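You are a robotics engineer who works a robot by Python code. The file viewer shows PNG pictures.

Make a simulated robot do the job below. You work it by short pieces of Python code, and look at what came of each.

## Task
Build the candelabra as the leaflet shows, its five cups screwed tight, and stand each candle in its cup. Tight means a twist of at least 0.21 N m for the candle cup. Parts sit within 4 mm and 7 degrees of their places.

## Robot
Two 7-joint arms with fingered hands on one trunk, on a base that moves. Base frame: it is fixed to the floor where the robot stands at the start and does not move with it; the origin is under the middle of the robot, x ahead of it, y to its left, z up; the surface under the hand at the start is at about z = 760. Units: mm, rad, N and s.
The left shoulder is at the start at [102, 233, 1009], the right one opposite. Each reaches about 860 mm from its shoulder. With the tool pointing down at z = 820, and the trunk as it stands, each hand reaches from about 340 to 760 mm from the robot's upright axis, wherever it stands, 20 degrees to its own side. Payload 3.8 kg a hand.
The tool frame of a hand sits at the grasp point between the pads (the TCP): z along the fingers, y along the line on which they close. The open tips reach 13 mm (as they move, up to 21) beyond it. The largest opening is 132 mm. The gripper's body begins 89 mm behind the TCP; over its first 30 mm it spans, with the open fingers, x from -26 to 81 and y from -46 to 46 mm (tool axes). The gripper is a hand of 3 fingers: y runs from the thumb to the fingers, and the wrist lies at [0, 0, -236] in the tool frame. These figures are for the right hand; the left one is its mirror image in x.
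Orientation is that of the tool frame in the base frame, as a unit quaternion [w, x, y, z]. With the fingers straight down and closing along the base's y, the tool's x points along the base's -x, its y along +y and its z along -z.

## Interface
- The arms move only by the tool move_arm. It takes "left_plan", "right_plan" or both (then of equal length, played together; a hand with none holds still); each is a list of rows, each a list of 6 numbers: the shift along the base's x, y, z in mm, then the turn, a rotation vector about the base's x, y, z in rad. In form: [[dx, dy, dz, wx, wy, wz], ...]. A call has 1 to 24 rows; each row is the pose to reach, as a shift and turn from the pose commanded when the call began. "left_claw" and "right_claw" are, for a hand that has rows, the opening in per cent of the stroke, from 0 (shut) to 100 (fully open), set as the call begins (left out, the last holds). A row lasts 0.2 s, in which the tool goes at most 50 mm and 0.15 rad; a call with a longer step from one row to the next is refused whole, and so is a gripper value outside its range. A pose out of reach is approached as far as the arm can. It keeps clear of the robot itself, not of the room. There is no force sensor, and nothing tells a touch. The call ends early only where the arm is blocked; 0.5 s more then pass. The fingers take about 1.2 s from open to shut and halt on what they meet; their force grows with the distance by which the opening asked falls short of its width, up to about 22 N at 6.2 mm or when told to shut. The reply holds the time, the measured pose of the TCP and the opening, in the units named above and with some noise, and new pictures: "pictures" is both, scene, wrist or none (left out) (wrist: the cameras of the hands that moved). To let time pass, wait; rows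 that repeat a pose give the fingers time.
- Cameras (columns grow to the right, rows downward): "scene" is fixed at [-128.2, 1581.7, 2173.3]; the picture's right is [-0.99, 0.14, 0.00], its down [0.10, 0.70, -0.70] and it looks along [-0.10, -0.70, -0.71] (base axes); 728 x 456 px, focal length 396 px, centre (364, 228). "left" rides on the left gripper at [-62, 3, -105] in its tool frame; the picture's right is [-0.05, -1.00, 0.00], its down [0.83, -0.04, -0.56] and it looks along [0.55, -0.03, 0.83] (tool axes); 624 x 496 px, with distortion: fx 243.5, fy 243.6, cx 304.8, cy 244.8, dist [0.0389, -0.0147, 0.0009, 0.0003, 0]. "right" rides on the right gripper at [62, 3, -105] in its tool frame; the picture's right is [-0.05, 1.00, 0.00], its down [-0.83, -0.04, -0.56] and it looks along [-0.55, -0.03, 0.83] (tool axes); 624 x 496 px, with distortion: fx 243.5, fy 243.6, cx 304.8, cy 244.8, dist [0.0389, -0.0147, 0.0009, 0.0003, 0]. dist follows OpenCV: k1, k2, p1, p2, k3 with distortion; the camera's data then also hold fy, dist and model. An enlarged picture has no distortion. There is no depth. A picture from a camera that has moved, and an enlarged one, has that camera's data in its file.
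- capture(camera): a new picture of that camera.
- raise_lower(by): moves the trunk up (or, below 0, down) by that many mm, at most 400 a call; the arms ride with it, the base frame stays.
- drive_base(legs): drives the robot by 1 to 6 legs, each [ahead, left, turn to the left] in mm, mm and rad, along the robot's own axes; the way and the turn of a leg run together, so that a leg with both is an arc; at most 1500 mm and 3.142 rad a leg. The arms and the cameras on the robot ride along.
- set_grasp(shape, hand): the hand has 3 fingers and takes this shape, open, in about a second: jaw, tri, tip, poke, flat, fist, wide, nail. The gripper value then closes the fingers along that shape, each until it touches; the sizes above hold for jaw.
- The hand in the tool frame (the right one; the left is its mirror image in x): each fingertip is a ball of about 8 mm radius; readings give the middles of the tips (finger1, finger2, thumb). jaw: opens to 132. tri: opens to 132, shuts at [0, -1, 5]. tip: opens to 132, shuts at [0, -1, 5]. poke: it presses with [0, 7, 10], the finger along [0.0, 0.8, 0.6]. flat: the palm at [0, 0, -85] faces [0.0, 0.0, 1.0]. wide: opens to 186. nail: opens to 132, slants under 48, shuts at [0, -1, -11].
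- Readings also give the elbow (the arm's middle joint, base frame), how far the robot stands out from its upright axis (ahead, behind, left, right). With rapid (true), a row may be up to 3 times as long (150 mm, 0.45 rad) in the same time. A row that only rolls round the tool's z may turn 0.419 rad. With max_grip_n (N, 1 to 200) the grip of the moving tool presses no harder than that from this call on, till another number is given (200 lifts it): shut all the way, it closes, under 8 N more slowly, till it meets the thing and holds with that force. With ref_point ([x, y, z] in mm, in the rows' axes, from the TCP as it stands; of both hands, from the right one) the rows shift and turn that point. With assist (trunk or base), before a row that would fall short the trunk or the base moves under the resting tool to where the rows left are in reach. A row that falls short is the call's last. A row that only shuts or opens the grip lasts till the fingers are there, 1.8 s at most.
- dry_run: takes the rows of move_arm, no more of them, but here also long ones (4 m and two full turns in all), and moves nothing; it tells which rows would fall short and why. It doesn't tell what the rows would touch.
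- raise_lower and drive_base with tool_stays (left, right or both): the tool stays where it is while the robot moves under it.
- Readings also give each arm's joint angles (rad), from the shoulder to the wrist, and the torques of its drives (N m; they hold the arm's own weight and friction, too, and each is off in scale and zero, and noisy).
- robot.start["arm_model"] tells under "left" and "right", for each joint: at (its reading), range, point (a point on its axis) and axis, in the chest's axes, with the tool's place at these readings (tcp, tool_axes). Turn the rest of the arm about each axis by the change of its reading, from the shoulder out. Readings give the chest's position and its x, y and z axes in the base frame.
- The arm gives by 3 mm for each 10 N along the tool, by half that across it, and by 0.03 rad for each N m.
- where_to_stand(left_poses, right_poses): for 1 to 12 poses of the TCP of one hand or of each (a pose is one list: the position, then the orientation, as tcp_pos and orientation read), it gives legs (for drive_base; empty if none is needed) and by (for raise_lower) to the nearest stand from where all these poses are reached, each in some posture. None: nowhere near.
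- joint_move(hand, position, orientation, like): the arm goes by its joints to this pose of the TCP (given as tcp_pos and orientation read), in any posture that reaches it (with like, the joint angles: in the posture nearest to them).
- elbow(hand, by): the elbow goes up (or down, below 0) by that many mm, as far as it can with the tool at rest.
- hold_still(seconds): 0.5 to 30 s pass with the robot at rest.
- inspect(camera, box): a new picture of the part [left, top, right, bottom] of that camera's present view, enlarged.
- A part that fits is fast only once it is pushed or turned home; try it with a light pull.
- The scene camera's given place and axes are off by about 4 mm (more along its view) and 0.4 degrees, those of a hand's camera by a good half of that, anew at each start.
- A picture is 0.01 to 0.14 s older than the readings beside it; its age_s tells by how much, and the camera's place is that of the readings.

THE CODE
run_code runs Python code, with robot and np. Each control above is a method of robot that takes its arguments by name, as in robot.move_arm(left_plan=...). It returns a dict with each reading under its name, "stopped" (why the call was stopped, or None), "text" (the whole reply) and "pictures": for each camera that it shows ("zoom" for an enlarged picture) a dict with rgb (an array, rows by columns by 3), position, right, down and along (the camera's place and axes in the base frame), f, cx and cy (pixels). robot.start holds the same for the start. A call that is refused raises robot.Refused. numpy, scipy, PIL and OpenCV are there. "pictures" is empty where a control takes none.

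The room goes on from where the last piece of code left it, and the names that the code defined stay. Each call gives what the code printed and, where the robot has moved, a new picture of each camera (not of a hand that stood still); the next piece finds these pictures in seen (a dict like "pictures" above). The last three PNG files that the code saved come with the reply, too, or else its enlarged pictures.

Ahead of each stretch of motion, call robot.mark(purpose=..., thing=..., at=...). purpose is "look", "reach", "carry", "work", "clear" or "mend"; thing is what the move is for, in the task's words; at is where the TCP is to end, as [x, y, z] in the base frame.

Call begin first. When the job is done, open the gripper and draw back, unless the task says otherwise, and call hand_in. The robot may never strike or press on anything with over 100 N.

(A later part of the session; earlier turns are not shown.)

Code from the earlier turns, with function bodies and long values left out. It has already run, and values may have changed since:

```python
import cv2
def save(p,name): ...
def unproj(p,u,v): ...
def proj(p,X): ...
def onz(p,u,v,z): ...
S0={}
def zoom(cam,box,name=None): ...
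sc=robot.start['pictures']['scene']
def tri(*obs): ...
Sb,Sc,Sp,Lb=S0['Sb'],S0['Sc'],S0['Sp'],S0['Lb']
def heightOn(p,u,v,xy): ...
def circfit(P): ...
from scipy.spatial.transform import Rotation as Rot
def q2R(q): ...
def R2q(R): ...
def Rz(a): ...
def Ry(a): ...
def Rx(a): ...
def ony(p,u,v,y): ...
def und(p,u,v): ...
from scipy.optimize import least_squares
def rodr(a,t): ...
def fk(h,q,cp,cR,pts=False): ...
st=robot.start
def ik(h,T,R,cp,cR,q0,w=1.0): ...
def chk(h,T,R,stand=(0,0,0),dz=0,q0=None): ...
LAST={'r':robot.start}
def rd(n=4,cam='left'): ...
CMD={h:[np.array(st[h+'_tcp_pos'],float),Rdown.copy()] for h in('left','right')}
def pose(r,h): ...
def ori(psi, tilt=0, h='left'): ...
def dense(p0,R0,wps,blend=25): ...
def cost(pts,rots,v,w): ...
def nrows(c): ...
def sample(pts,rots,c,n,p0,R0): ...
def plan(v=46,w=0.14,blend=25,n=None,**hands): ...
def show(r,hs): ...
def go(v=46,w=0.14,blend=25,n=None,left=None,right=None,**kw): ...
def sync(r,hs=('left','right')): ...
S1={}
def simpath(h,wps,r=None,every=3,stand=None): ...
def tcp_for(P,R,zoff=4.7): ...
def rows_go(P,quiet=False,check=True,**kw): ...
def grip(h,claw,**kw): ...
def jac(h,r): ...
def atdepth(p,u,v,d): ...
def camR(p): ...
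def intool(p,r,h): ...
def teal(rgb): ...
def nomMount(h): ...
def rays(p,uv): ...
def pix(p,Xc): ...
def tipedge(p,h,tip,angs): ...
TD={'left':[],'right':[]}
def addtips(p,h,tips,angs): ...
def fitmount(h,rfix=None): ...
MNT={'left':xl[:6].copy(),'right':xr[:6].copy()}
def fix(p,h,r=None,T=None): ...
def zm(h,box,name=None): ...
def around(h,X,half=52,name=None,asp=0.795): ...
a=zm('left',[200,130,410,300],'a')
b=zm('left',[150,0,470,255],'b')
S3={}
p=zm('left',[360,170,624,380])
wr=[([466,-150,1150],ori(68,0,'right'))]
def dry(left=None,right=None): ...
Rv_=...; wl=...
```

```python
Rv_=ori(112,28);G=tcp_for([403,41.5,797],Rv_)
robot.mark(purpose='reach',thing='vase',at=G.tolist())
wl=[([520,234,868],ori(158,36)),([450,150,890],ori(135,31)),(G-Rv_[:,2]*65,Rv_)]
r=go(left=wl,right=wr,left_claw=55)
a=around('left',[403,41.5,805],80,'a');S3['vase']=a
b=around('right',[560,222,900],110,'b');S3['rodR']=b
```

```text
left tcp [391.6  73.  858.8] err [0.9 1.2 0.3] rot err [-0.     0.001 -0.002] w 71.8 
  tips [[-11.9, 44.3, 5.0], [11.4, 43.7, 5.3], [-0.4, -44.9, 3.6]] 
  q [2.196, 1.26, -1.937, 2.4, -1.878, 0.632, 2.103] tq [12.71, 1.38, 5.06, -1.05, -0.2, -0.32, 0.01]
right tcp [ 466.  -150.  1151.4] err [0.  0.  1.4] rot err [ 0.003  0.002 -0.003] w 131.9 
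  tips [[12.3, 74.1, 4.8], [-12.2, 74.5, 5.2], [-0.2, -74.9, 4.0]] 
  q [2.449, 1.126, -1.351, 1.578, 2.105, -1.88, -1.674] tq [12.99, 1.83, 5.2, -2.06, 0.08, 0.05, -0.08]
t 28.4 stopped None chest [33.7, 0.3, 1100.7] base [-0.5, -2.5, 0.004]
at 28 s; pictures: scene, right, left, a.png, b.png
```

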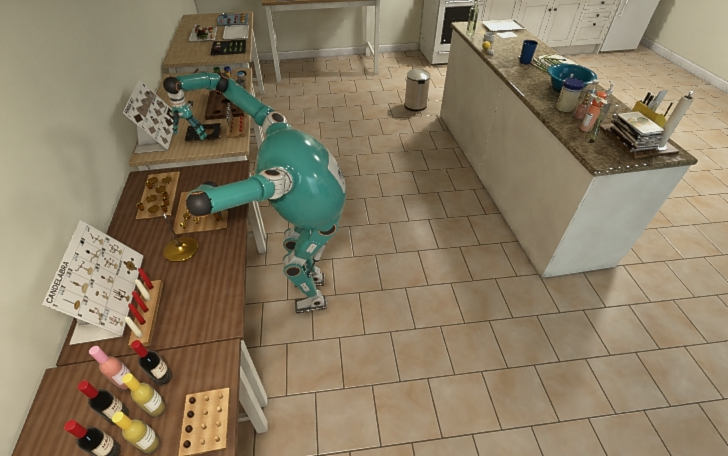

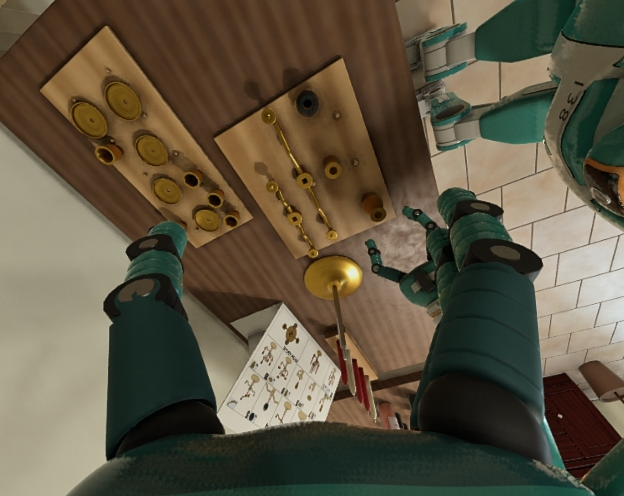

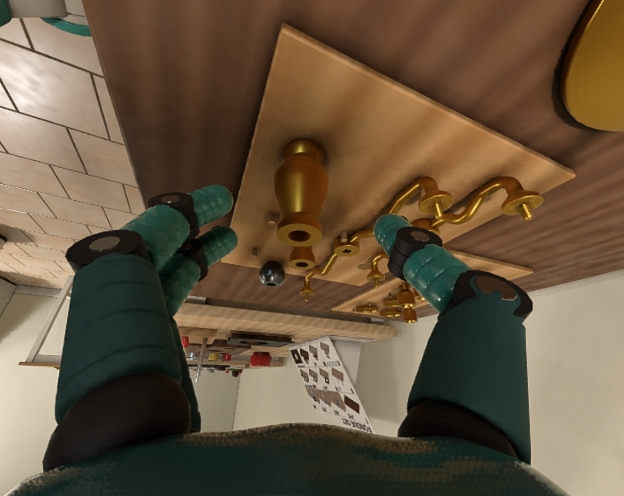

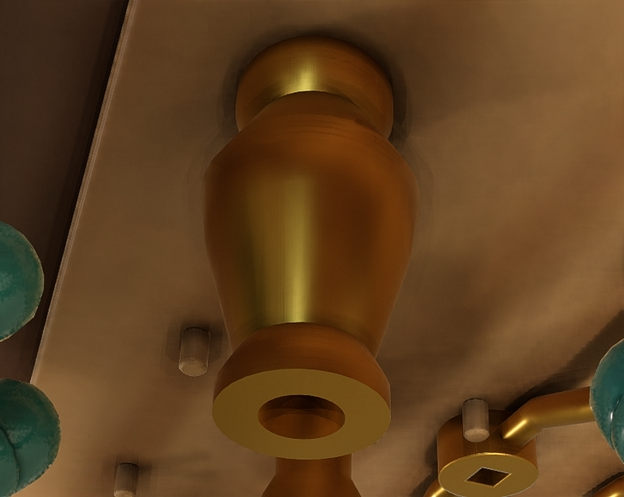

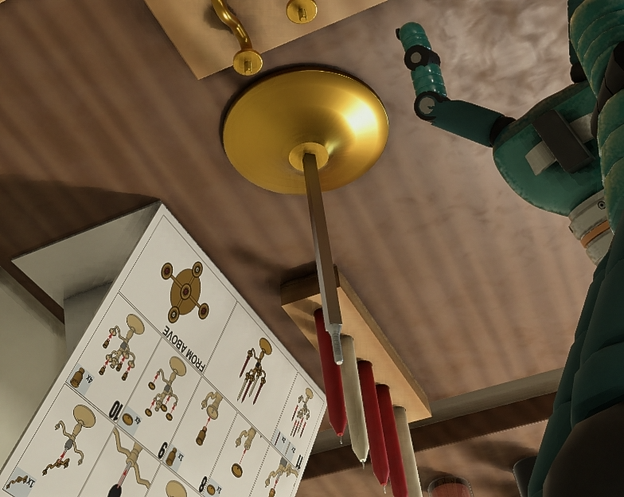

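```python
F0={k:fix(S0[k],'left' if k[0]=='L' else 'right',st) for k in ('R1','R2','L1','Rv','Lv','Rh','Lh','Rb','Rp','Rq')}
F1={k:fix(S1[k],'left' if k[0]=='L' else 'right') for k in ('R1','L1','R2')}
S3['R1']=zm('right',[240,70,400,270],'a')
S3['R2']=zm('right',[50,60,260,250],'b')
S3['L1']=zm('left',[250,160,560,310],'c')
va=S3['vase']
print('vase top',tri((va,301,416),(F0['Rv'],408.5,240),(F0['Lv'],387,318),(F1['R1'],518,109),(F1['L1'],101,453)))
def ringfit(obs,x0,r=None,z=None):
    """horizontal circle through image points; obs=[(pic,[(u,v),..]),..]"""
    def f(x):
        zz=x[2] if z is None else z;rr=x[3] if r is None else r;res=[]
        for p,pts in obs:
            t=np.linspace(0,2*np.pi,720,endpoint=False)
            uv=proj(p,np.c_[x[0]+rr*np.cos(t),x[1]+rr*np.sin(t),np.full(720,zz)])
            tg=np.roll(uv,-1,0)-np.roll(uv,1,0);nn=np.c_[tg[:,1],-tg[:,0]];nn/=np.linalg.norm(nn,axis=1)[:,None]
            for q in pts:
                i=np.argmin(((uv-q)**2).sum(1));res.append((np.array(q)-uv[i])@nn[i])
        return np.r_[res,1e-3*(x-np.array(x0))]
    s=least_squares(f,np.array(x0,float),diff_step=1e-5);x=s.x.copy()
    if z is not None:x[2]=z
    if r is not None:x[3]=r
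    return x.round(2),round(float(np.abs(s.fun).max()),1)
top=[(212,410),(225,385),(260,372),(303,368),(350,376),(380,394),(391,417),(378,441),(345,455),(300,458),(255,451),(222,433)]
for rr in (14.5,15,15.5):print(ringfit([(va,top)],[403,41,842,15],r=rr))
print(ringfit([(va,top),(F0['Rv'],[(323,265),(345,190),(400,147),(445,139),(485,160),(495,205),(475,270),(420,325),(375,337),(335,312)])],[403,41,842,15]))
```

```text
vase top (array([400.4,  39.8, 843.2]), [2.7, 1.5, 1.4, 2.1, 1.6])
(array([400.11,  46.52, 845.31,  14.5 ]), 1.7)
(array([401.86,  42.28, 842.64,  15.  ]), 1.7)
(array([403.62,  38.05, 839.96,  15.5 ]), 1.7)
(array([400.22,  41.16, 842.16,  15.24]), 13.6)
at 28 s; pictures: a.png, b.png, c.png
```

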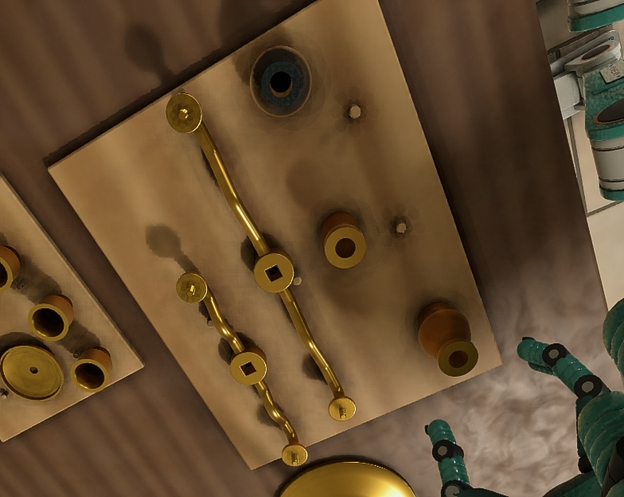

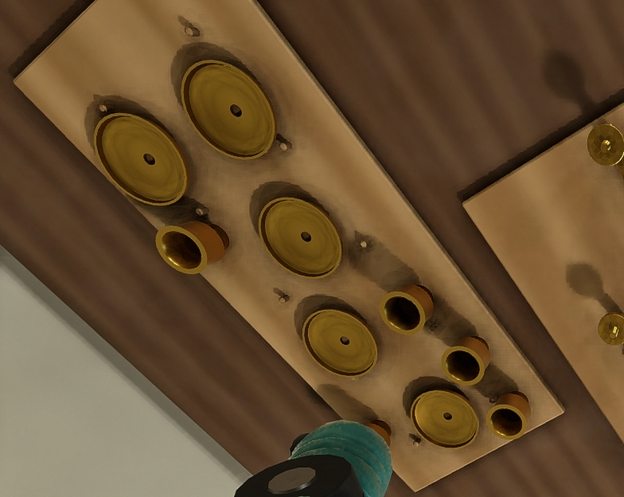

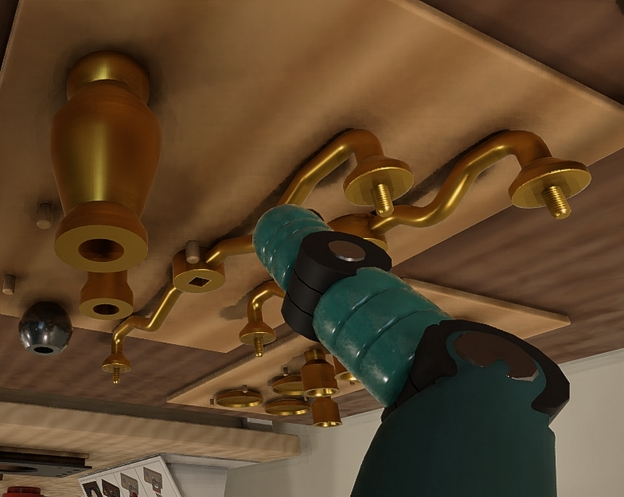

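```python
SHOTS={}  # name -> (hand, T, R)
OBS=[]    # (shot, pic, point, u, v, sigma_px)
def addobs(shot,pic,d,sig=1.2):
    if shot not in SHOTS: SHOTS[shot]=(pic['h'],pic['T'],pic['Rt']) if 'h' in pic else ('scene',pic['position'],camR(pic))
    for k,(u,v) in d.items(): OBS.append((shot,pic,k,u,v,sig))
addobs('R0',F0['Rv'],dict(vase=(408.5,240)),2)
addobs('R0',F0['R1'],dict(spool=(285.5,230),longhub=(277,322.5),shorthub=(365,397),longL=(488,311),longR=(83,347),shortR=(244,417),peg1=(306.5,136),peg2=(152,154),ball=(92,233),c1=(600,18),c2=(27,85),c3=(92,476),peg3=(298,297)))
addobs('R0',F0['R2'],dict(cA=(549,210),cB=(464,216),cC=(382,240),cD=(501,352),cE=(251,362),p1=(517,251),p2=(390,290),p3=(285,262),p4=(167,249),p5=(183,327),d1=(25,190),d2=(587,134),d3=(582,325),d4=(107,366)))
addobs('L0',F0['Lv'],dict(vase=(387,318)),2)
addobs('L0',F0['L1'],dict(spool=(467,338),longhub=(486,198),shorthub=(421,36),longL=(245,194),peg1=(348,400),peg2=(493,402),c1=(71,449),c2=(545,456),peg3=(431,229)))
addobs('R1',F1['R1'],dict(vase=(518,109),spool=(288,224),ball=(91,231),longhub=(282,324),shorthub=(377,405),longL=(499,310),longR=(81,349),shortL=(523,401),shortR=(249,425),longLt=(508,313),longRt=(79,355),c1=(603,10),c2=(25,76),c4=(515,461),peg1=(309,129),peg2=(153,147),peg3=(306,298)))
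addobs('L1',F1['L1'],dict(vase=(101,453),spool=(292,362),ball=(469,372),longhub=(304,233),shorthub=(230,89),longL=(81,230),longR=(572,238),shortL=(64,79),shortR=(443,85),longLt=(92,231),longRt=(600,239),c2=(396,484),peg1=(197,426),peg2=(337,428),peg3=(260,263)))
addobs('R3',S3['R1'],dict(ball=(280,82),spool=(345,248),vase=(458,359),longhub=(274,273),shorthub=(249,369),longR=(184,113),longL=(342,409),shortR=(191,288),shortL=(294,455),peg2=(355,111),peg1=(401,228),c1=(501,365),c3=(48,166),c4=(250,469),peg3=(297,282)))
addobs('R3',S3['R2'],dict(p4=(236,111),p5=(149,158),p3=(306,236),p2=(345,341),p1=(448,416),cE=(181,250),cC=(403,313),cB=(464,366),cA=(508,423),d4=(12,78),d2=(564,411),d3=(415,490)))
addobs('R3',S3['rodR'],dict(boss=(309,156),tip=(338,361)))
addobs('L3',S3['L1'],dict(vase=(101,249),spool=(105,310),ball=(44,350),longhub=(199,282),longLt=(385,213),longRt=(115,381),longL=(378,186),shortL=(551,189),peg1=(45,224),peg2=(9,290),peg3=(192,259),c3=(226,350),d1=(167,402),d2=(570,320)))
addobs('L2',S3['arm'],dict(shorthub=(215,269),shortL=(494,280),d2=(476,380)),2)
addobs('L2',S3['cups'],dict(cA=(478,231),cB=(355,241),cC=(290,263),cD=(381,335),d2=(494,55)),2)
addobs('L2',S3['foot'],dict(boss=(305,247),c4=(131,339)),2)
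addobs('S',Sp,dict(vase=(545,288),spool=(513,237),ball=(535,162),cA=(231,276),cB=(243,235),cD=(90,267),cE=(140,138),p1=(175,299),p2=(162,236),p5=(171,125),peg2=(581,208),peg1=(573,274),c2=(634,165),c4=(284,443),d3=(66,353),d2=(276,327),d4=(142,90),longR=(461,158),shortL=(345,388)),1.5)
PT={}
def bundle():
    shots=list(SHOTS);names=sorted({o[2] for o in OBS});names=[n for n in names if len({o[0] for o in OBS if o[2]==n})>1]
    ob=[o for o in OBS if o[2] in names]
    X0=np.array([tri(*[(o[1],o[3],o[4]) for o in ob if o[2]==n])[0] for n in names])
    si=np.array([shots.index(o[0]) for o in ob]);pi=np.array([names.index(o[2]) for o in ob])
    xy=np.array([[(o[3]-o[1]['cx'])/o[1]['f'],(o[4]-o[1]['cy'])/o[1]['f']] for o in ob]);sg=np.array([o[5]/o[1]['f'] for o in ob])
    ns=len(shots);sp=np.array([[5,5,5,.008,.008,.008] if SHOTS[s][0]=='scene' else [.6,.6,.6,.0016,.0016,.0016] for s in shots])
    def cams(x):
        M={'left':x[:6],'right':x[6:12]};out=[]
        for i,s in enumerate(shots):
            h,T,R=SHOTS[s];d=x[13+6*i:19+6*i];T=T+d[:3];R=Rot.from_rotvec(d[3:]).as_matrix()@R
            if h!='scene':
                t0,R0=nomMount(h);T=T+R@(t0+M[h][:3]);R=R@R0@Rot.from_rotvec(M[h][3:]).as_matrix()
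            out.append((T,R))
        return np.array([o[0] for o in out]),np.array([o[1] for o in out])
    def f(x):
        T,R=cams(x);X=x[13+6*ns:].reshape(-1,3)
        c=np.einsum('nij,ni->nj',R[si],X[pi]-T[si]);res=[((c[:,:2]/c[:,2:]-xy)/sg[:,None]).ravel()]
        res.append((x[13:13+6*ns].reshape(-1,6)/sp).ravel())
        for h,m in (('left',x[:6]),('right',x[6:12])):
            t0,R0=nomMount(h);Rm=R0@Rot.from_rotvec(m[3:]).as_matrix()
            for d,tip,ff in TD[h]: res.append((np.linalg.norm(np.cross(d,Rm.T@(tip-t0-m[:3])),axis=1)-x[12])/0.5/np.sqrt(len(d)/3))
            res+= [m[:3]/3.5,m[3:]/0.005]
        res.append([(x[12]-8)/.5]);return np.concatenate(res)
    x0=np.r_[MNT['left'],MNT['right'],7.9,np.zeros(6*ns),X0.ravel()]
    s=least_squares(f,x0,loss='soft_l1',x_scale='jac',max_nfev=40);x=s.x
    sd=np.sqrt(np.diag(np.linalg.inv(s.jac.T@s.jac)))
    np.set_printoptions(suppress=True,linewidth=160)
    print('L',x[:6].round(4),sd[:6].round(4));print('R',x[6:12].round(4),sd[6:12].round(4))
    for i,n in enumerate(shots):print(n,x[13+6*i:19+6*i].round(4))
    rr=s.fun[:2*len(ob)].reshape(-1,2);print('rms',np.sqrt((rr**2).mean()),[(o[0],o[2],e.round(1).tolist()) for o,e in zip(ob,rr) if np.abs(e).max()>2.5])
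    for i,n in enumerate(names): PT[n]=x[13+6*ns+3*i:16+6*ns+3*i]
    print({n:PT[n].round(1).tolist() for n in names})
    return x,shots
xb,shots=bundle()
```

```text
L [-0.3903 -0.8322 -1.2284 -0.0011 -0.0012  0.0005] [0.4038 0.3175 0.4569 0.0023 0.0019 0.0015]
R [ 4.4061 -1.0622 -3.9136 -0.0015 -0.0013 -0.0021] [0.4544 0.5446 0.5776 0.0019 0.0022 0.0019]
R0 [ 0.5014  0.3111 -0.4637  0.0002  0.0001 -0.0006]
L0 [-0.0268  0.4638  0.0902  0.0002 -0.0002  0.0007]
R1 [ 0.3365 -0.3001  0.1877 -0.0003 -0.0013 -0.001 ]
L1 [-0.0837  0.082  -0.0319  0.0004 -0.     -0.0008]
R3 [-0.3831 -0.2703 -0.2418 -0.0006  0.0011 -0.    ]
L3 [-0.8074 -0.2893 -0.0047  0.0001  0.0012 -0.0006]
L2 [ 0.2816  0.0486  0.5302 -0.001  -0.0006  0.0018]
S [-1.3699  0.1784 -3.1011  0.0009  0.0026  0.0055]
rms 11.931318976479684 [('R0', 'ball', [-0.9, 2.7]), ('R0', 'cA', [3.8, 0.0]), ('L3', 'd2', [-135.5, -32.7]), ('L2', 'd2', [0.3, 2.8]), ('L2', 'cD', [143.4, 0.0]), ('L2', 'd2', [0.3, 3.4]), ('S', 'cD', [3.5, -6.1])]
{'ball': [447.3, -178.3, 801.1], 'boss': [555.7, 224.0, 792.1], 'c1': [359.1, 107.9, 766.0], 'c2': [371.4, -210.1, 766.3], 'c3': [631.2, -201.5, 763.5], 'c4': [618.5, 118.9, 766.0], 'cA': [683.0, -52.9, 805.2], 'cB': [684.7, -107.1, 805.1], 'cC': [699.9, -158.9, 805.9], 'cD': [798.1, -82.5, 812.7], 'cE': [806.8, -258.0, 805.7], 'd1': [678.0, -395.1, 766.9], 'd2': [654.3, -26.5, 763.3], 'd3': [822.3, -15.3, 766.5], 'd4': [848.6, -385.4, 766.5], 'longL': [503.3, 69.6, 801.0], 'longLt': [502.9, 69.4, 813.7], 'longR': [513.5, -190.8, 800.0], 'longRt': [513.4, -191.1, 813.2], 'longhub': [508.5, -60.7, 783.0], 'p1': [743.2, -67.7, 771.5], 'p2': [775.5, -156.9, 770.9], 'p3': [745.7, -230.2, 770.4], 'p4': [728.1, -309.4, 772.7], 'p5': [801.8, -313.4, 774.7], 'peg1': [404.6, -49.5, 777.4], 'peg2':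 [408.2, -139.7, 776.8], 'peg3': [494.2, -45.8, 778.0], 'shortL': [561.4, 97.3, 801.7], 'shortR': [568.6, -82.8, 801.3], 'shorthub': [564.8, 7.3, 783.3], 'spool': [448.4, -64.7, 811.9], 'vase': [401.1, 40.9, 841.7]}
at 28 s; pictures: none, as the robot has not moved
```

```python
OBS[:]=[o for o in OBS if (o[0],o[2]) not in (('L3','d2'),('L2','cD'))]
xb,shots=bundle()
MNT['left']=xb[:6].copy();MNT['right']=xb[6:12].copy()
SCX=xb[13+6*shots.index('S'):19+6*shots.index('S')].copy()
def fixs(p):
    R=Rot.from_rotvec(SCX[3:]).as_matrix()@camR(p);q=dict(p);q.update(position=p['position']+SCX[:3],right=R[:,0],down=R[:,1],along=R[:,2]);return q
def refix(p): return fix(p['raw'],p['h'],T=(p['T'],p['Rt']))
va=refix(S3['vase'])
print(ringfit([(va,top)],[403,41,842,15],r=15),ringfit([(va,top)],[403,41,842,15],z=841.7))
def sil(p,pts,xy):
    # silhouette points of an upright round thing -> (height, radius) where the ray passes nearest the axis
    out=[]
    for u,v in pts:
        X=heightOn(p,u,v,xy);out.append((X[2],round(float(np.linalg.norm(X[:2]-xy)),1)))
    return out
xy=ringfit([(va,top)],[403,41,842,15],z=841.7)[0][:2]
print(sil(va,[(236,100),(240,130),(215,160),(205,185),(205,230),(213,280),(228,340)],xy))
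print(sil(va,[(393,105),(391,140),(410,168),(417,195),(414,235),(402,285),(378,350)],xy))
```

```text
L [-0.5101 -0.7676 -1.2077 -0.0021 -0.0009  0.001 ] [0.406  0.3136 0.4513 0.0023 0.0018 0.0015]
R [ 4.2962 -1.0843 -3.918  -0.0009 -0.0011 -0.0023] [0.4533 0.5464 0.58   0.0019 0.0022 0.0019]
R0 [ 0.5426  0.3168 -0.5307  0.0001  0.0003 -0.0004]
L0 [-0.0204  0.4745  0.0761  0.0002 -0.0002  0.0009]
R1 [ 0.3436 -0.3224  0.1919 -0.0003 -0.0014 -0.001 ]
L1 [-0.0363  0.1202 -0.0475  0.0005 -0.0001 -0.0005]
R3 [-0.4056 -0.1851 -0.2345 -0.0004  0.0012 -0.0001]
L3 [-1.0575 -0.2573  0.044  -0.      0.0006 -0.0004]
L2 [ 0.2616 -0.0814  0.4888 -0.0009 -0.0005  0.0008]
S [-1.9295  0.5452 -1.2747  0.0008  0.0043  0.0069]
rms 0.6006995183774453 [('R0', 'ball', [-0.8, 2.7]), ('R0', 'cA', [3.8, 0.1])]
{'ball': [447.1, -178.2, 801.5], 'boss': [555.6, 223.9, 792.2], 'c1': [358.9, 107.9, 766.1], 'c2': [371.3, -210.0, 766.8], 'c3': [630.8, -201.4, 764.2], 'c4': [618.3, 118.9, 765.9], 'cA': [682.6, -52.9, 805.2], 'cB': [684.3, -107.1, 805.2], 'cC': [699.5, -158.8, 806.0], 'cD': [805.9, -80.9, 804.5], 'cE': [807.2, -258.0, 805.0], 'd1': [677.1, -394.2, 768.0], 'd2': [653.8, -26.6, 762.0], 'd3': [822.4, -15.1, 765.8], 'd4': [849.3, -385.6, 765.4], 'longL': [503.1, 69.6, 801.1], 'longLt': [502.8, 69.4, 813.9], 'longR': [513.3, -190.7, 800.3], 'longRt': [513.2, -191.0, 813.6], 'longhub': [508.3, -60.7, 783.2], 'p1': [743.3, -67.5, 770.9], 'p2': [775.7, -156.8, 770.2], 'p3': [745.8, -230.1, 769.8], 'p4': [728.3, -309.4, 772.1], 'p5': [802.3, -313.4, 773.8], 'peg1': [404.4, -49.5, 777.6], 'peg2': [408.0, -139.7, 777.1], 'peg3': [494.0, -45.8, 778.3], 'shortL': [561.2, 97.3, 801.8], 'shortR': [568.4, -82.8, 801.5], 'shorthub': [564.6, 7.3, 783.3], 'spool': [448.2, -64.8, 812.1], 'vase': [401.0, 40.9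, 841.8]}
(array([401.81,  42.13, 842.54,  15.  ]), 1.3) (array([402.35,  40.79, 841.7 ,  15.16]), 1.3)
[(np.float64(769.3), 16.0), (np.float64(777.3), 14.6), (np.float64(786.7), 18.9), (np.float64(793.6), 20.2), (np.float64(804.4), 19.3), (np.float64(815.3), 16.9), (np.float64(827.6), 13.4)]
[(np.float64(768.5), 16.0), (np.float64(778.2), 15.5), (np.float64(786.4), 19.2), (np.float64(793.6), 20.4), (np.float64(803.3), 19.6), (np.float64(814.5), 17.2), (np.float64(828.2), 12.9)]
at 28 s; pictures: none, as the robot has not moved
```

```python
print(va['T']-CMD['left'][0])
CMD['left'][0]=CMD['left'][0]+[0.3,1.2,0.8]
G=tcp_for([401.8,41.1,799],Rv_)
r=go(left=[(G,Rv_)],v=25,left_claw=48)
a=zm('left',[200,130,410,300],'a');print(a['T']-G,proj(a,[401.8,41.1,799]))
```

```text
[ 0.63230105  1.14426413 -0.41114268]
left tcp [400.   43.8 803.3] err [-1.   0.7  0.2] rot err [-0.001  0.005  0.   ] w 63.0 
  tips [[-11.8, 39.7, 4.9], [12.5, 39.8, 5.1], [0.5, -41.2, 3.9]] 
  q [2.051, 1.08, -1.929, 2.293, -2.117, 0.618, 2.29] tq [14.31, 3.29, 5.57, -0.53, -0.27, -0.2, -0.05]
t 29.7 stopped None chest [33.9, 0.2, 1101.1] base [-0.5, -2.5, 0.004]
[-0.96027373  0.05799839 -0.33973975] [312.28407961 282.6570388 ]
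at 30 s; pictures: scene, left, a.png
```

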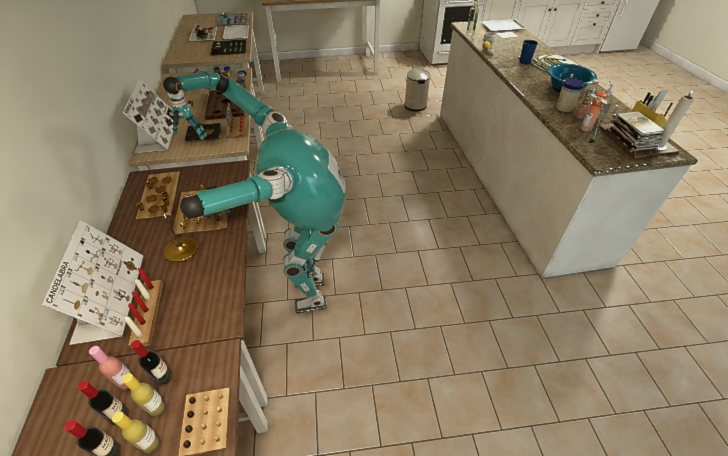

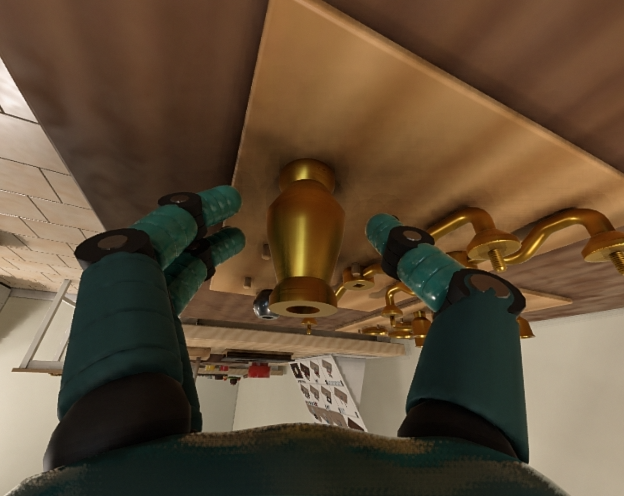

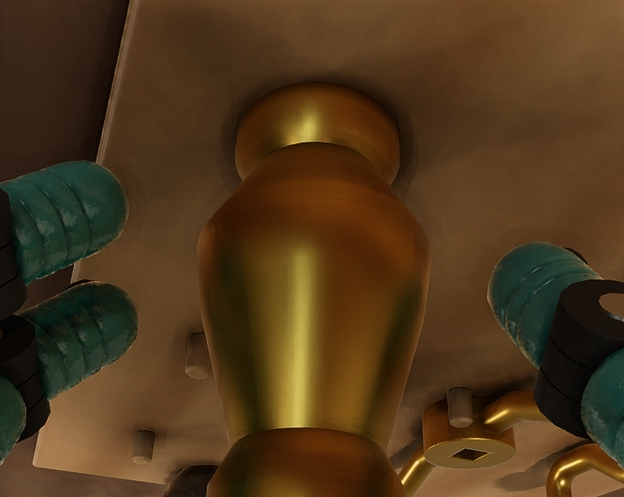

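```python
v0=zm('left',[225,145,385,335])
r=grip('left',0)
v1=zm('left',[225,145,385,335])
robot.mark(purpose='carry',thing='vase',at=[556,224,828])
r=go(left=[(CMD['left'][0]+[3,5,30],None)],v=15)
v2=zm('left',[225,145,385,335])
def side(*ps,name='a'): save(np.hstack([p['rgb'] for p in ps]),name+'.png')
side(v0,v1,v2);print(v0['rgb'].shape)
```

```text
left tcp [400.1  44.2 803.2] err [-0.9  1.1  0.1] rot err [-0.001  0.002  0.001] w 31.9 
  tips [[-11.7, 22.9, 5.0], [12.1, 21.2, 4.8], [-0.4, -25.0, 4.4]] 
  q [2.051, 1.08, -1.929, 2.293, -2.119, 0.62, 2.29] tq [14.28, 2.7, 5.93, -0.37, -0.24, -0.36, 0.0]
t 31.6 stopped None chest [33.7, 0.2, 1101.1] base [-0.5, -2.5, 0.004]
left tcp [403.2  48.  834.1] err [-0.8 -0.1  1. ] rot err [-0.001  0.005  0.   ] w 31.8 
  tips [[-11.7, 22.9, 5.0], [12.1, 21.2, 4.8], [-0.4, -25.0, 4.4]] 
  q [2.129, 1.134, -1.922, 2.32, -1.977, 0.621, 2.201] tq [15.05, 2.56, 6.14, -1.37, -0.22, -0.49, -0.07]
t 32.7 stopped None chest [33.7, 0.3, 1101.1] base [-0.5, -2.5, 0.004]
(497, 624, 3)
at 33 s; pictures: scene, left, a.png
```

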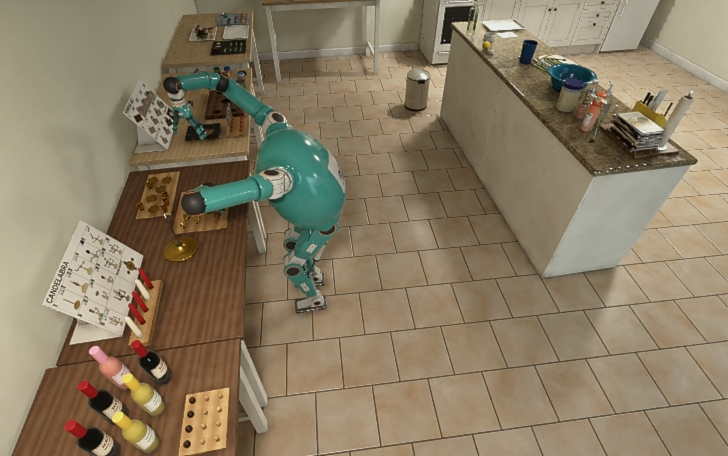

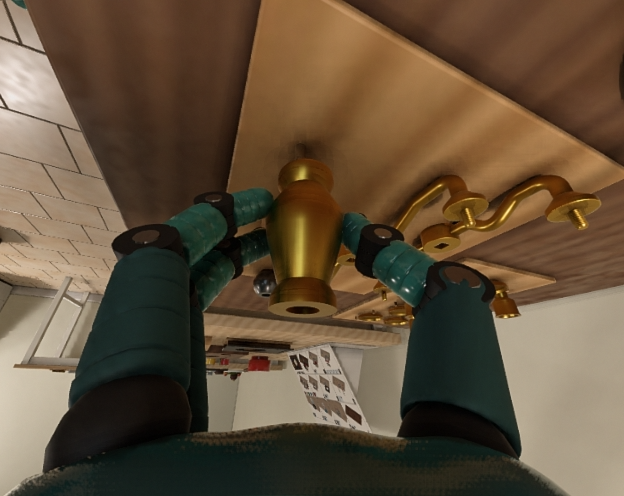

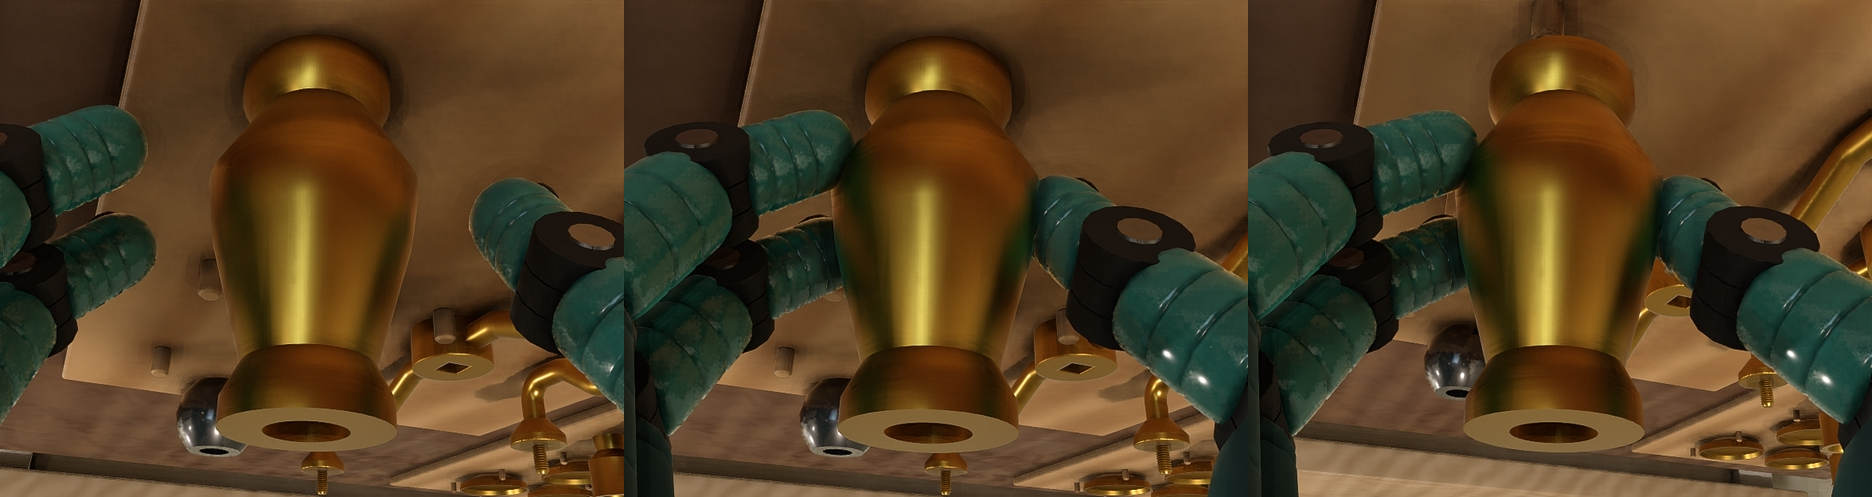

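```python
def sz(X,half=60,name=None):
    u,v=proj(fixs(sc),X);return fixs(zoom('scene',[u-half,v-half*.626,u+half,v+half*.626],name))
a=around('right',[557,223,975],30,'a');b=sz([557,223,975],30,'b')
print(proj(a,[556,224,989]),proj(b,[556,224,989]))
```

```text
[326.74873703 320.68818331] [347.09794682 200.32077145]
at 33 s; pictures: a.png, b.png
```

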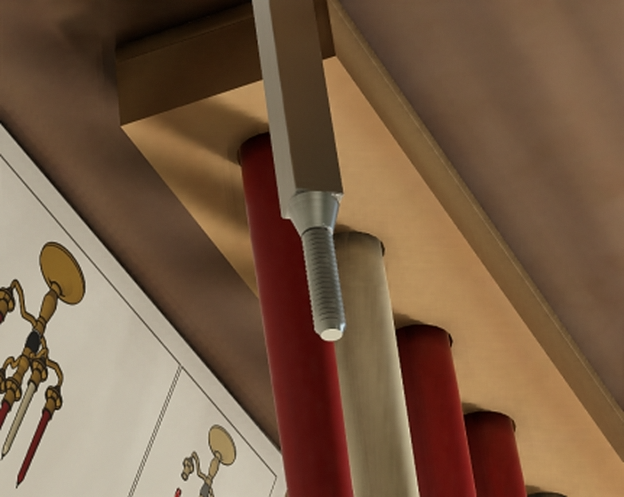

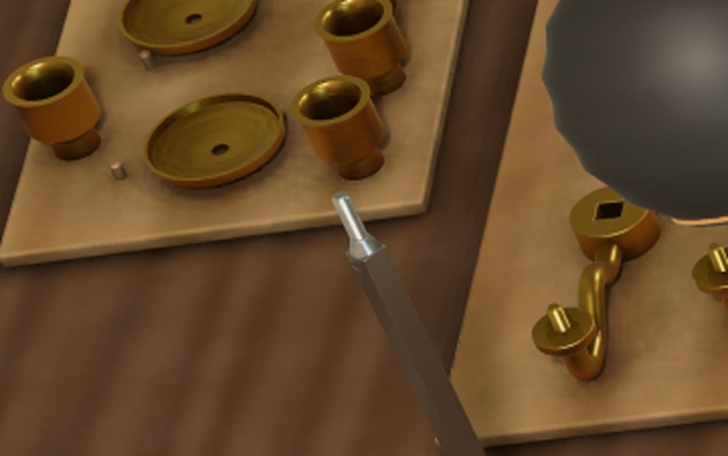

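```python
print(tri((a,331,335),(b,340,196)),onz(a,331,335,990))
ROD=np.array([556.5,224.5])
Rp_=ori(150,28);Gp=tcp_for([*ROD,990+12+33],Rp_)
r=go(left=[([450,105,985],ori(126,28)),([510,185,1042],ori(141,28)),(Gp,Rp_)],v=42)
a=zm('left',[225,95,385,335],'a');b=around('right',[*ROD,1010],45,'b')
print(a['T']-Gp)
```

```text
(array([556.5, 225. , 991.7]), [0.7, 0.7]) [556.42855789 227.10543139 990.        ]
left tcp [ 554.1  225.6 1040.4] err [-0.5 -0.   1.3] rot err [ 0.002 -0.001 -0.003] w 31.5 
  tips [[-11.7, 22.9, 5.0], [12.1, 21.2, 4.8], [-0.4, -25.0, 4.4]] 
  q [2.532, 1.517, -1.888, 1.922, -1.293, 1.035, 1.911] tq [14.76, -2.08, 7.21, -3.66, -0.37, -0.68, 0.02]
t 35.3 stopped None chest [34.3, -0.2, 1099.2] base [-0.5, -2.5, 0.004]
[-0.44951871 -0.1832791   0.07847211]
at 35 s; pictures: scene, left, a.png, b.png
```

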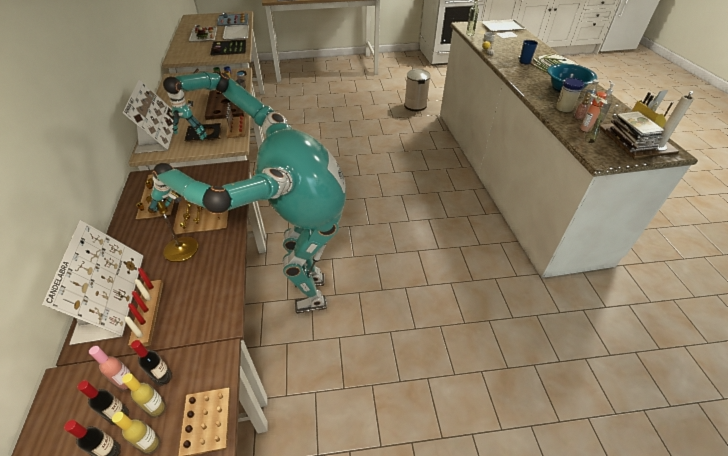

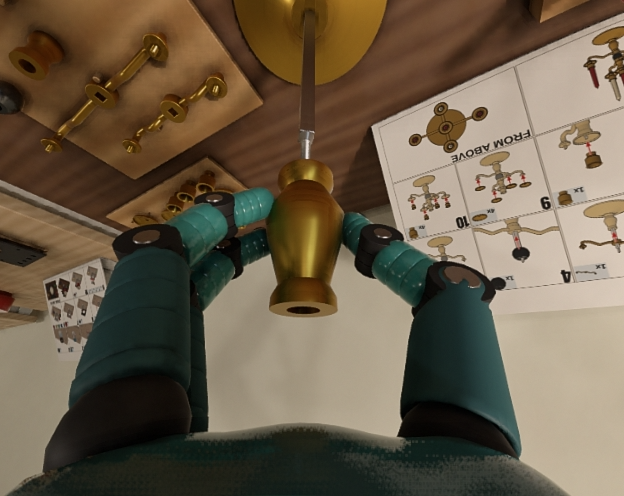

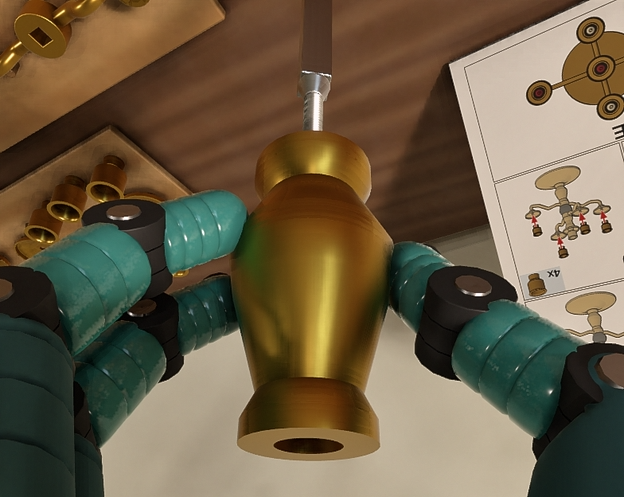

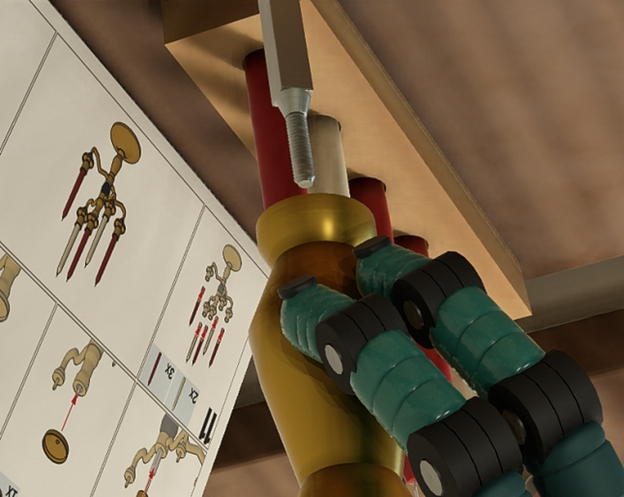

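```python
def upright(p,xy,z0,z1,hw=25,s=10,grid=True,gain=1.0):
    xy=np.array(xy[:2],float);d=xy-p['position'][:2];d/=np.linalg.norm(d);e=np.array([d[1],-d[0]])  # e: to the right as seen
    U,Z=np.meshgrid(np.arange(-hw*s,hw*s+1)/s,z1-np.arange(0,int((z1-z0)*s)+1)/s)
    X=np.stack([xy[0]+e[0]*U,xy[1]+e[1]*U,Z],-1);uv=proj(p,X.reshape(-1,3)).reshape(*U.shape,2).astype(np.float32)
    im=cv2.remap(p['rgb'],uv[...,0],uv[...,1],cv2.INTER_CUBIC)
    if gain!=1: im=(255*(im/255.)**(1/gain)).astype(np.uint8)
    if grid:
        im=im.copy();H=im.shape[0]
        for y in range(0,H,12): im[y:y+4,int(hw*s)]=(0,255,255)
        for u in range(-int(hw),int(hw)+1):
            x=int((u+hw)*s);L=12 if u%5==0 else 5;im[:L,x]=255;im[-L:,x]=255
        for zz in range(int(np.ceil(z0/10))*10,int(z1),10):
            y=int((z1-zz)*s);im[y,:12]=255;cv2.putText(im,str(zz),(14,y+4),0,0.4,(255,255,255),1)
    return im,e
def pair(ps,xy,z0,z1,hw=25,s=10,name='a',gain=1.3):
    o=[upright(p,xy,z0,z1,hw,s,gain=gain) for p in ps];save(np.hstack([x[0] for x in o]),name+'.png')
    print('centres at px',[int(hw*s+i*(2*hw*s+1)) for i in range(len(o))],'right dirs',[x[1].round(2).tolist() for x in o]);return [x[1] for x in o]
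a=zm('left',[225,105,385,325]);b=around('right',[*ROD,1015],60)
E=pair([a,b],ROD,955,1090,25,8)
```

```text
centres at px [200, 601] right dirs [[-0.48, -0.88], [0.96, -0.26]]
at 35 s; pictures: a.png
```

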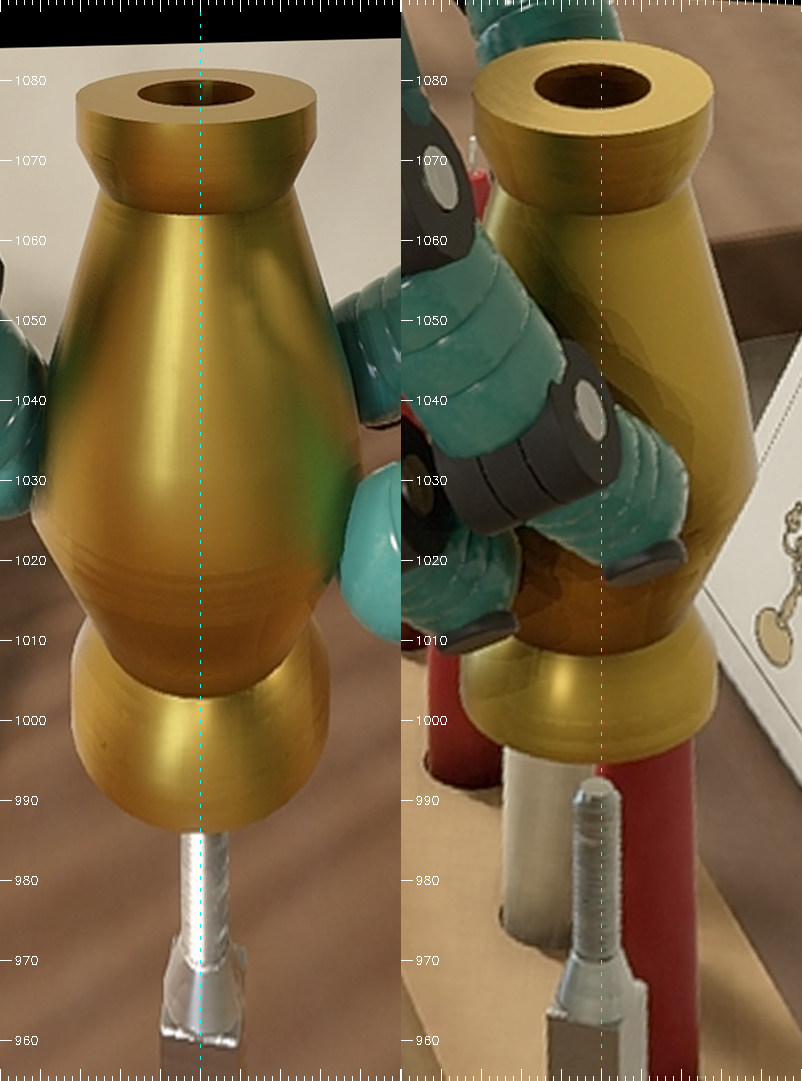

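```python
def corr(E,d): return np.r_[np.linalg.solve(np.array(E),np.array(d,float)),0]
ROD=ROD+corr(E,[0.55,-0.5])[:2];print(ROD)
p0=CMD['left'][0]+corr(E,[0.7,0.8]);tq0=LAST['r']
def rows_to(h,pts):
    return {h:[[*(np.array(p)-CMD[h][0]),0,0,0] for p in pts]}
r=rows_go(rows_to('left',[p0-[0,0,d] for d in (5,15,26,36,46,60,80,105,130,155,178,194,203)]))
a=zm('left',[225,105,385,325]);b=around('right',[*ROD,830],52)
E=pair([a,b],ROD,775,890,25,8)
```

```text
[555.90033509 224.20038766]
left tcp [554.9 225.2 836.6] err [-0.2  0.7  0.5] rot err [ 0.001 -0.003 -0.003] w 31.5 
  tips [[-11.7, 22.9, 5.0], [12.1, 23.5, 5.5], [-0.5, -23.7, 3.2]] 
  q [2.136, 1.386, -2.033, 1.991, -1.813, 0.599, 2.239] tq [15.32, 1.99, 6.99, -3.01, -0.53, -0.47, 0.01]
t 38.2 stopped None chest [34.7, -0.7, 1100.5] base [-0.5, -2.5, 0.004]
centres at px [200, 601] right dirs [[-0.48, -0.88], [0.97, -0.26]]
at 38 s; pictures: scene, left, a.png
```

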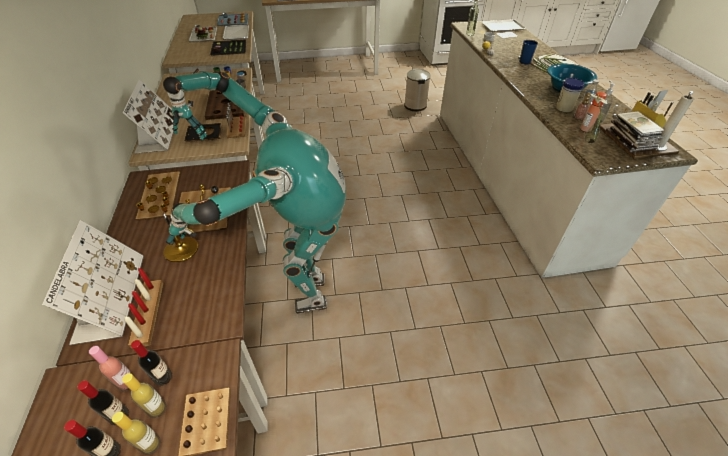

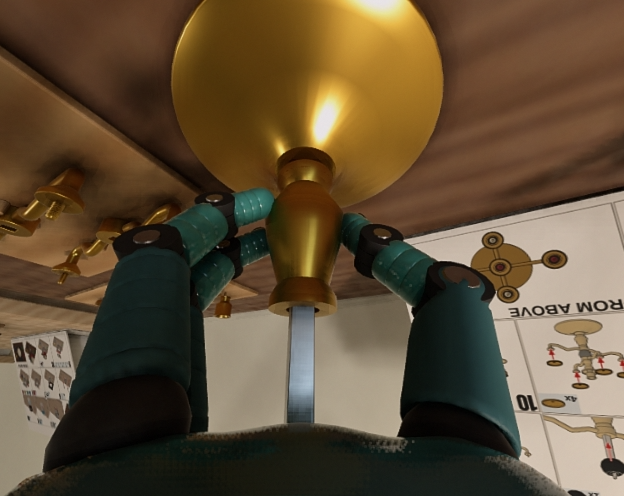

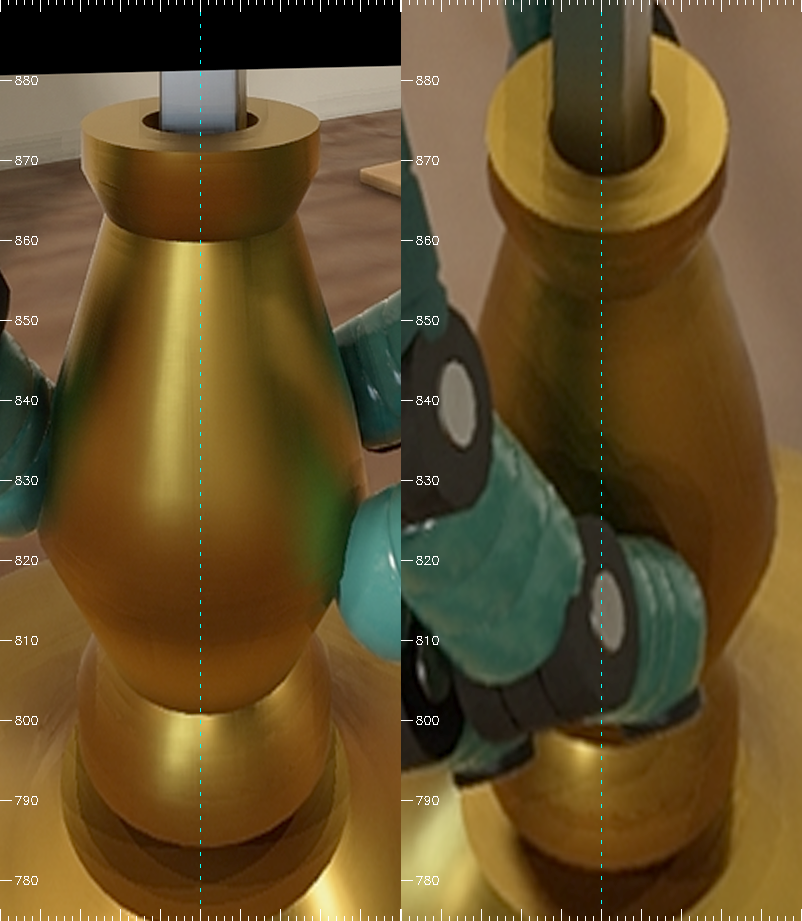

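```python
r=rows_go(rows_to('left',[CMD['left'][0]-[0,0,d] for d in (4,7.5)]),quiet=True)
robot.mark(purpose='clear',thing='vase',at=(CMD['left'][0]-Rp_[:,2]*60).tolist())
r=grip('left',46)
a=zm('left',[225,105,385,325]);b=around('right',[*ROD,830],52)
E=pair([a,b],ROD,775,890,25,6,'b')
Ra=ori(112,20);Ga=tcp_for([508.3,-60.7,779.2],Ra)
robot.mark(purpose='reach',thing='long arm',at=Ga.tolist())
p0=CMD['left'][0]
r=go(left=[(p0+[-55,32,50],ori(148,27)),([470,150,885],ori(132,23)),(Ga-Ra[:,2]*50+[0,15,10],Ra),(Ga-Ra[:,2]*38,Ra)],left_claw=44)
a=around('left',[508.3,-60.7,780],70,'a');S3['hub']=a;print(a['T']-CMD['left'][0])
```

```text
left tcp [555.  224.6 828.4] err [-0.1  0.1 -0.2] rot err [ 0.004 -0.002 -0.003] w 59.7 
  tips [[-11.2, 37.9, 5.1], [12.3, 38.3, 4.5], [-0.5, -38.9, 3.9]] 
  q [2.119, 1.377, -2.032, 1.986, -1.834, 0.59, 2.255] tq [13.98, 2.01, 5.94, -1.6, -0.18, -0.25, -0.01]
t 40.0 stopped None chest [34.7, -0.7, 1100.5] base [-0.5, -2.5, 0.004]
centres at px [150, 451] right dirs [[-0.48, -0.88], [0.97, -0.26]]
left tcp [502.2 -48.5 819.3] err [-0.6 -1.3 -0. ] rot err [0.001 0.002 0.004] w 58.6 
  tips [[-11.5, 37.1, 5.1], [12.8, 37.1, 5.9], [0.1, -37.6, 3.8]] 
  q [2.152, 0.695, -1.864, 1.716, -1.468, 0.717, 1.827] tq [18.85, 4.88, 5.83, -1.88, -0.17, -0.36, -0.01]
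t 42.5 stopped None chest [32.1, -0.2, 1103.9] base [-0.5, -2.5, 0.004]
[-0.29397817 -1.33850566  0.10700946]
at 43 s; pictures: scene, left, b.png, a.png
```

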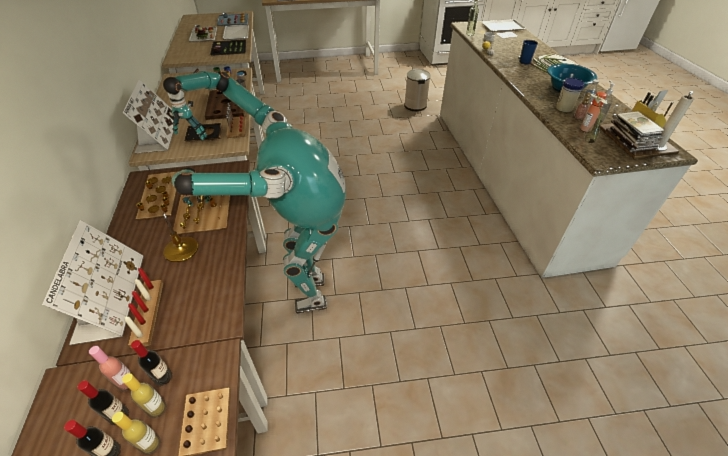

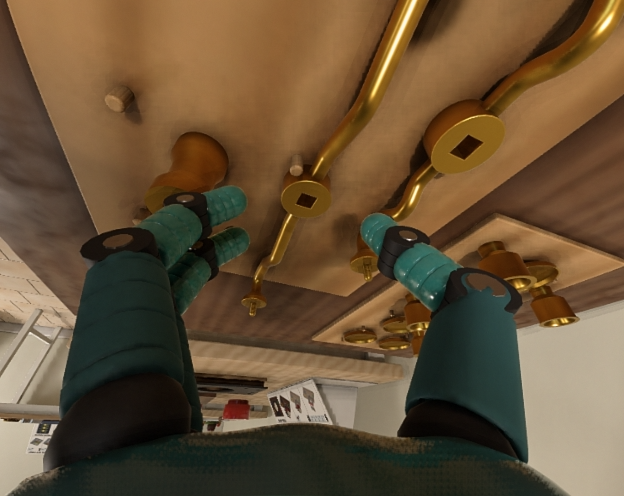

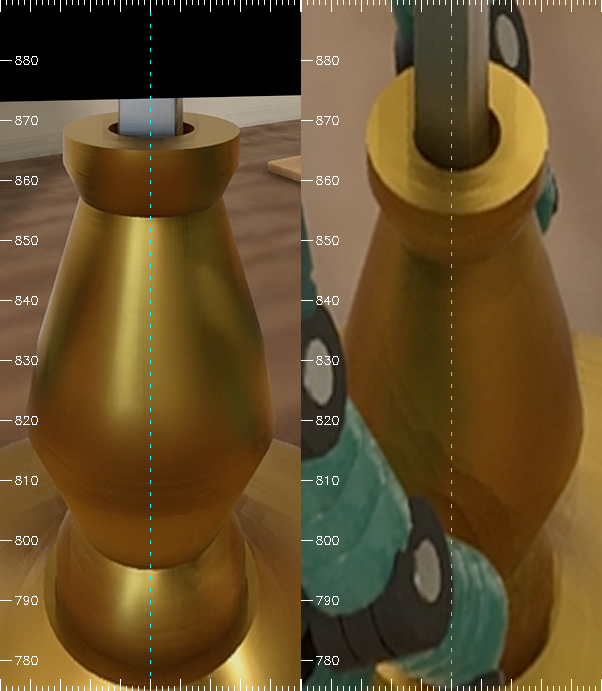

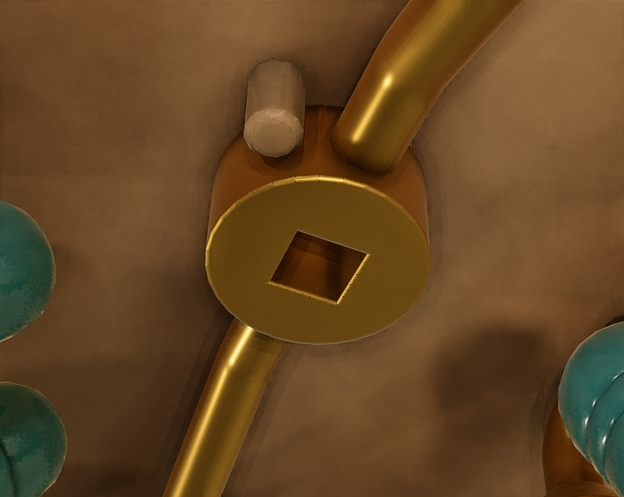

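```python
a=S3['hub']
ring=[(206,260),(222,218),(265,186),(320,176),(375,187),(416,220),(430,262),(414,302),(372,333),(316,344),(260,331),(220,299)]
print(ringfit([(a,ring)],[508,-61,783,16],z=783.2),ringfit([(a,ring)],[508,-61,783,16],r=16))
sq=np.array([onz(a,u,v,783.2) for u,v in [(298,230),(369,254),(338,305),(268,282)]]);print(sq.mean(0).round(2))
for i in range(4):
    d=sq[(i+1)%4]-sq[i];print(np.linalg.norm(d).round(2),np.degrees(np.arctan2(d[1],d[0])).round(1))
E=pair([fixs(Sp),refix(F0['L1']),refix(S3['L1'])],[448.2,-64.8],750,830,25,8)
```

```text
(array([509.37, -60.86, 783.2 ,  16.02]), 1.4) (array([509.31, -60.72, 783.36,  16.  ]), 1.4)
[509.57 -61.2  783.2 ]
10.86 1.9
11.07 -87.1
11.23 -178.8
10.94 90.9
centres at px [200, 601, 1002] right dirs [[-0.94, -0.33], [-0.99, 0.15], [-0.92, -0.39]]
at 43 s; pictures: a.png
```

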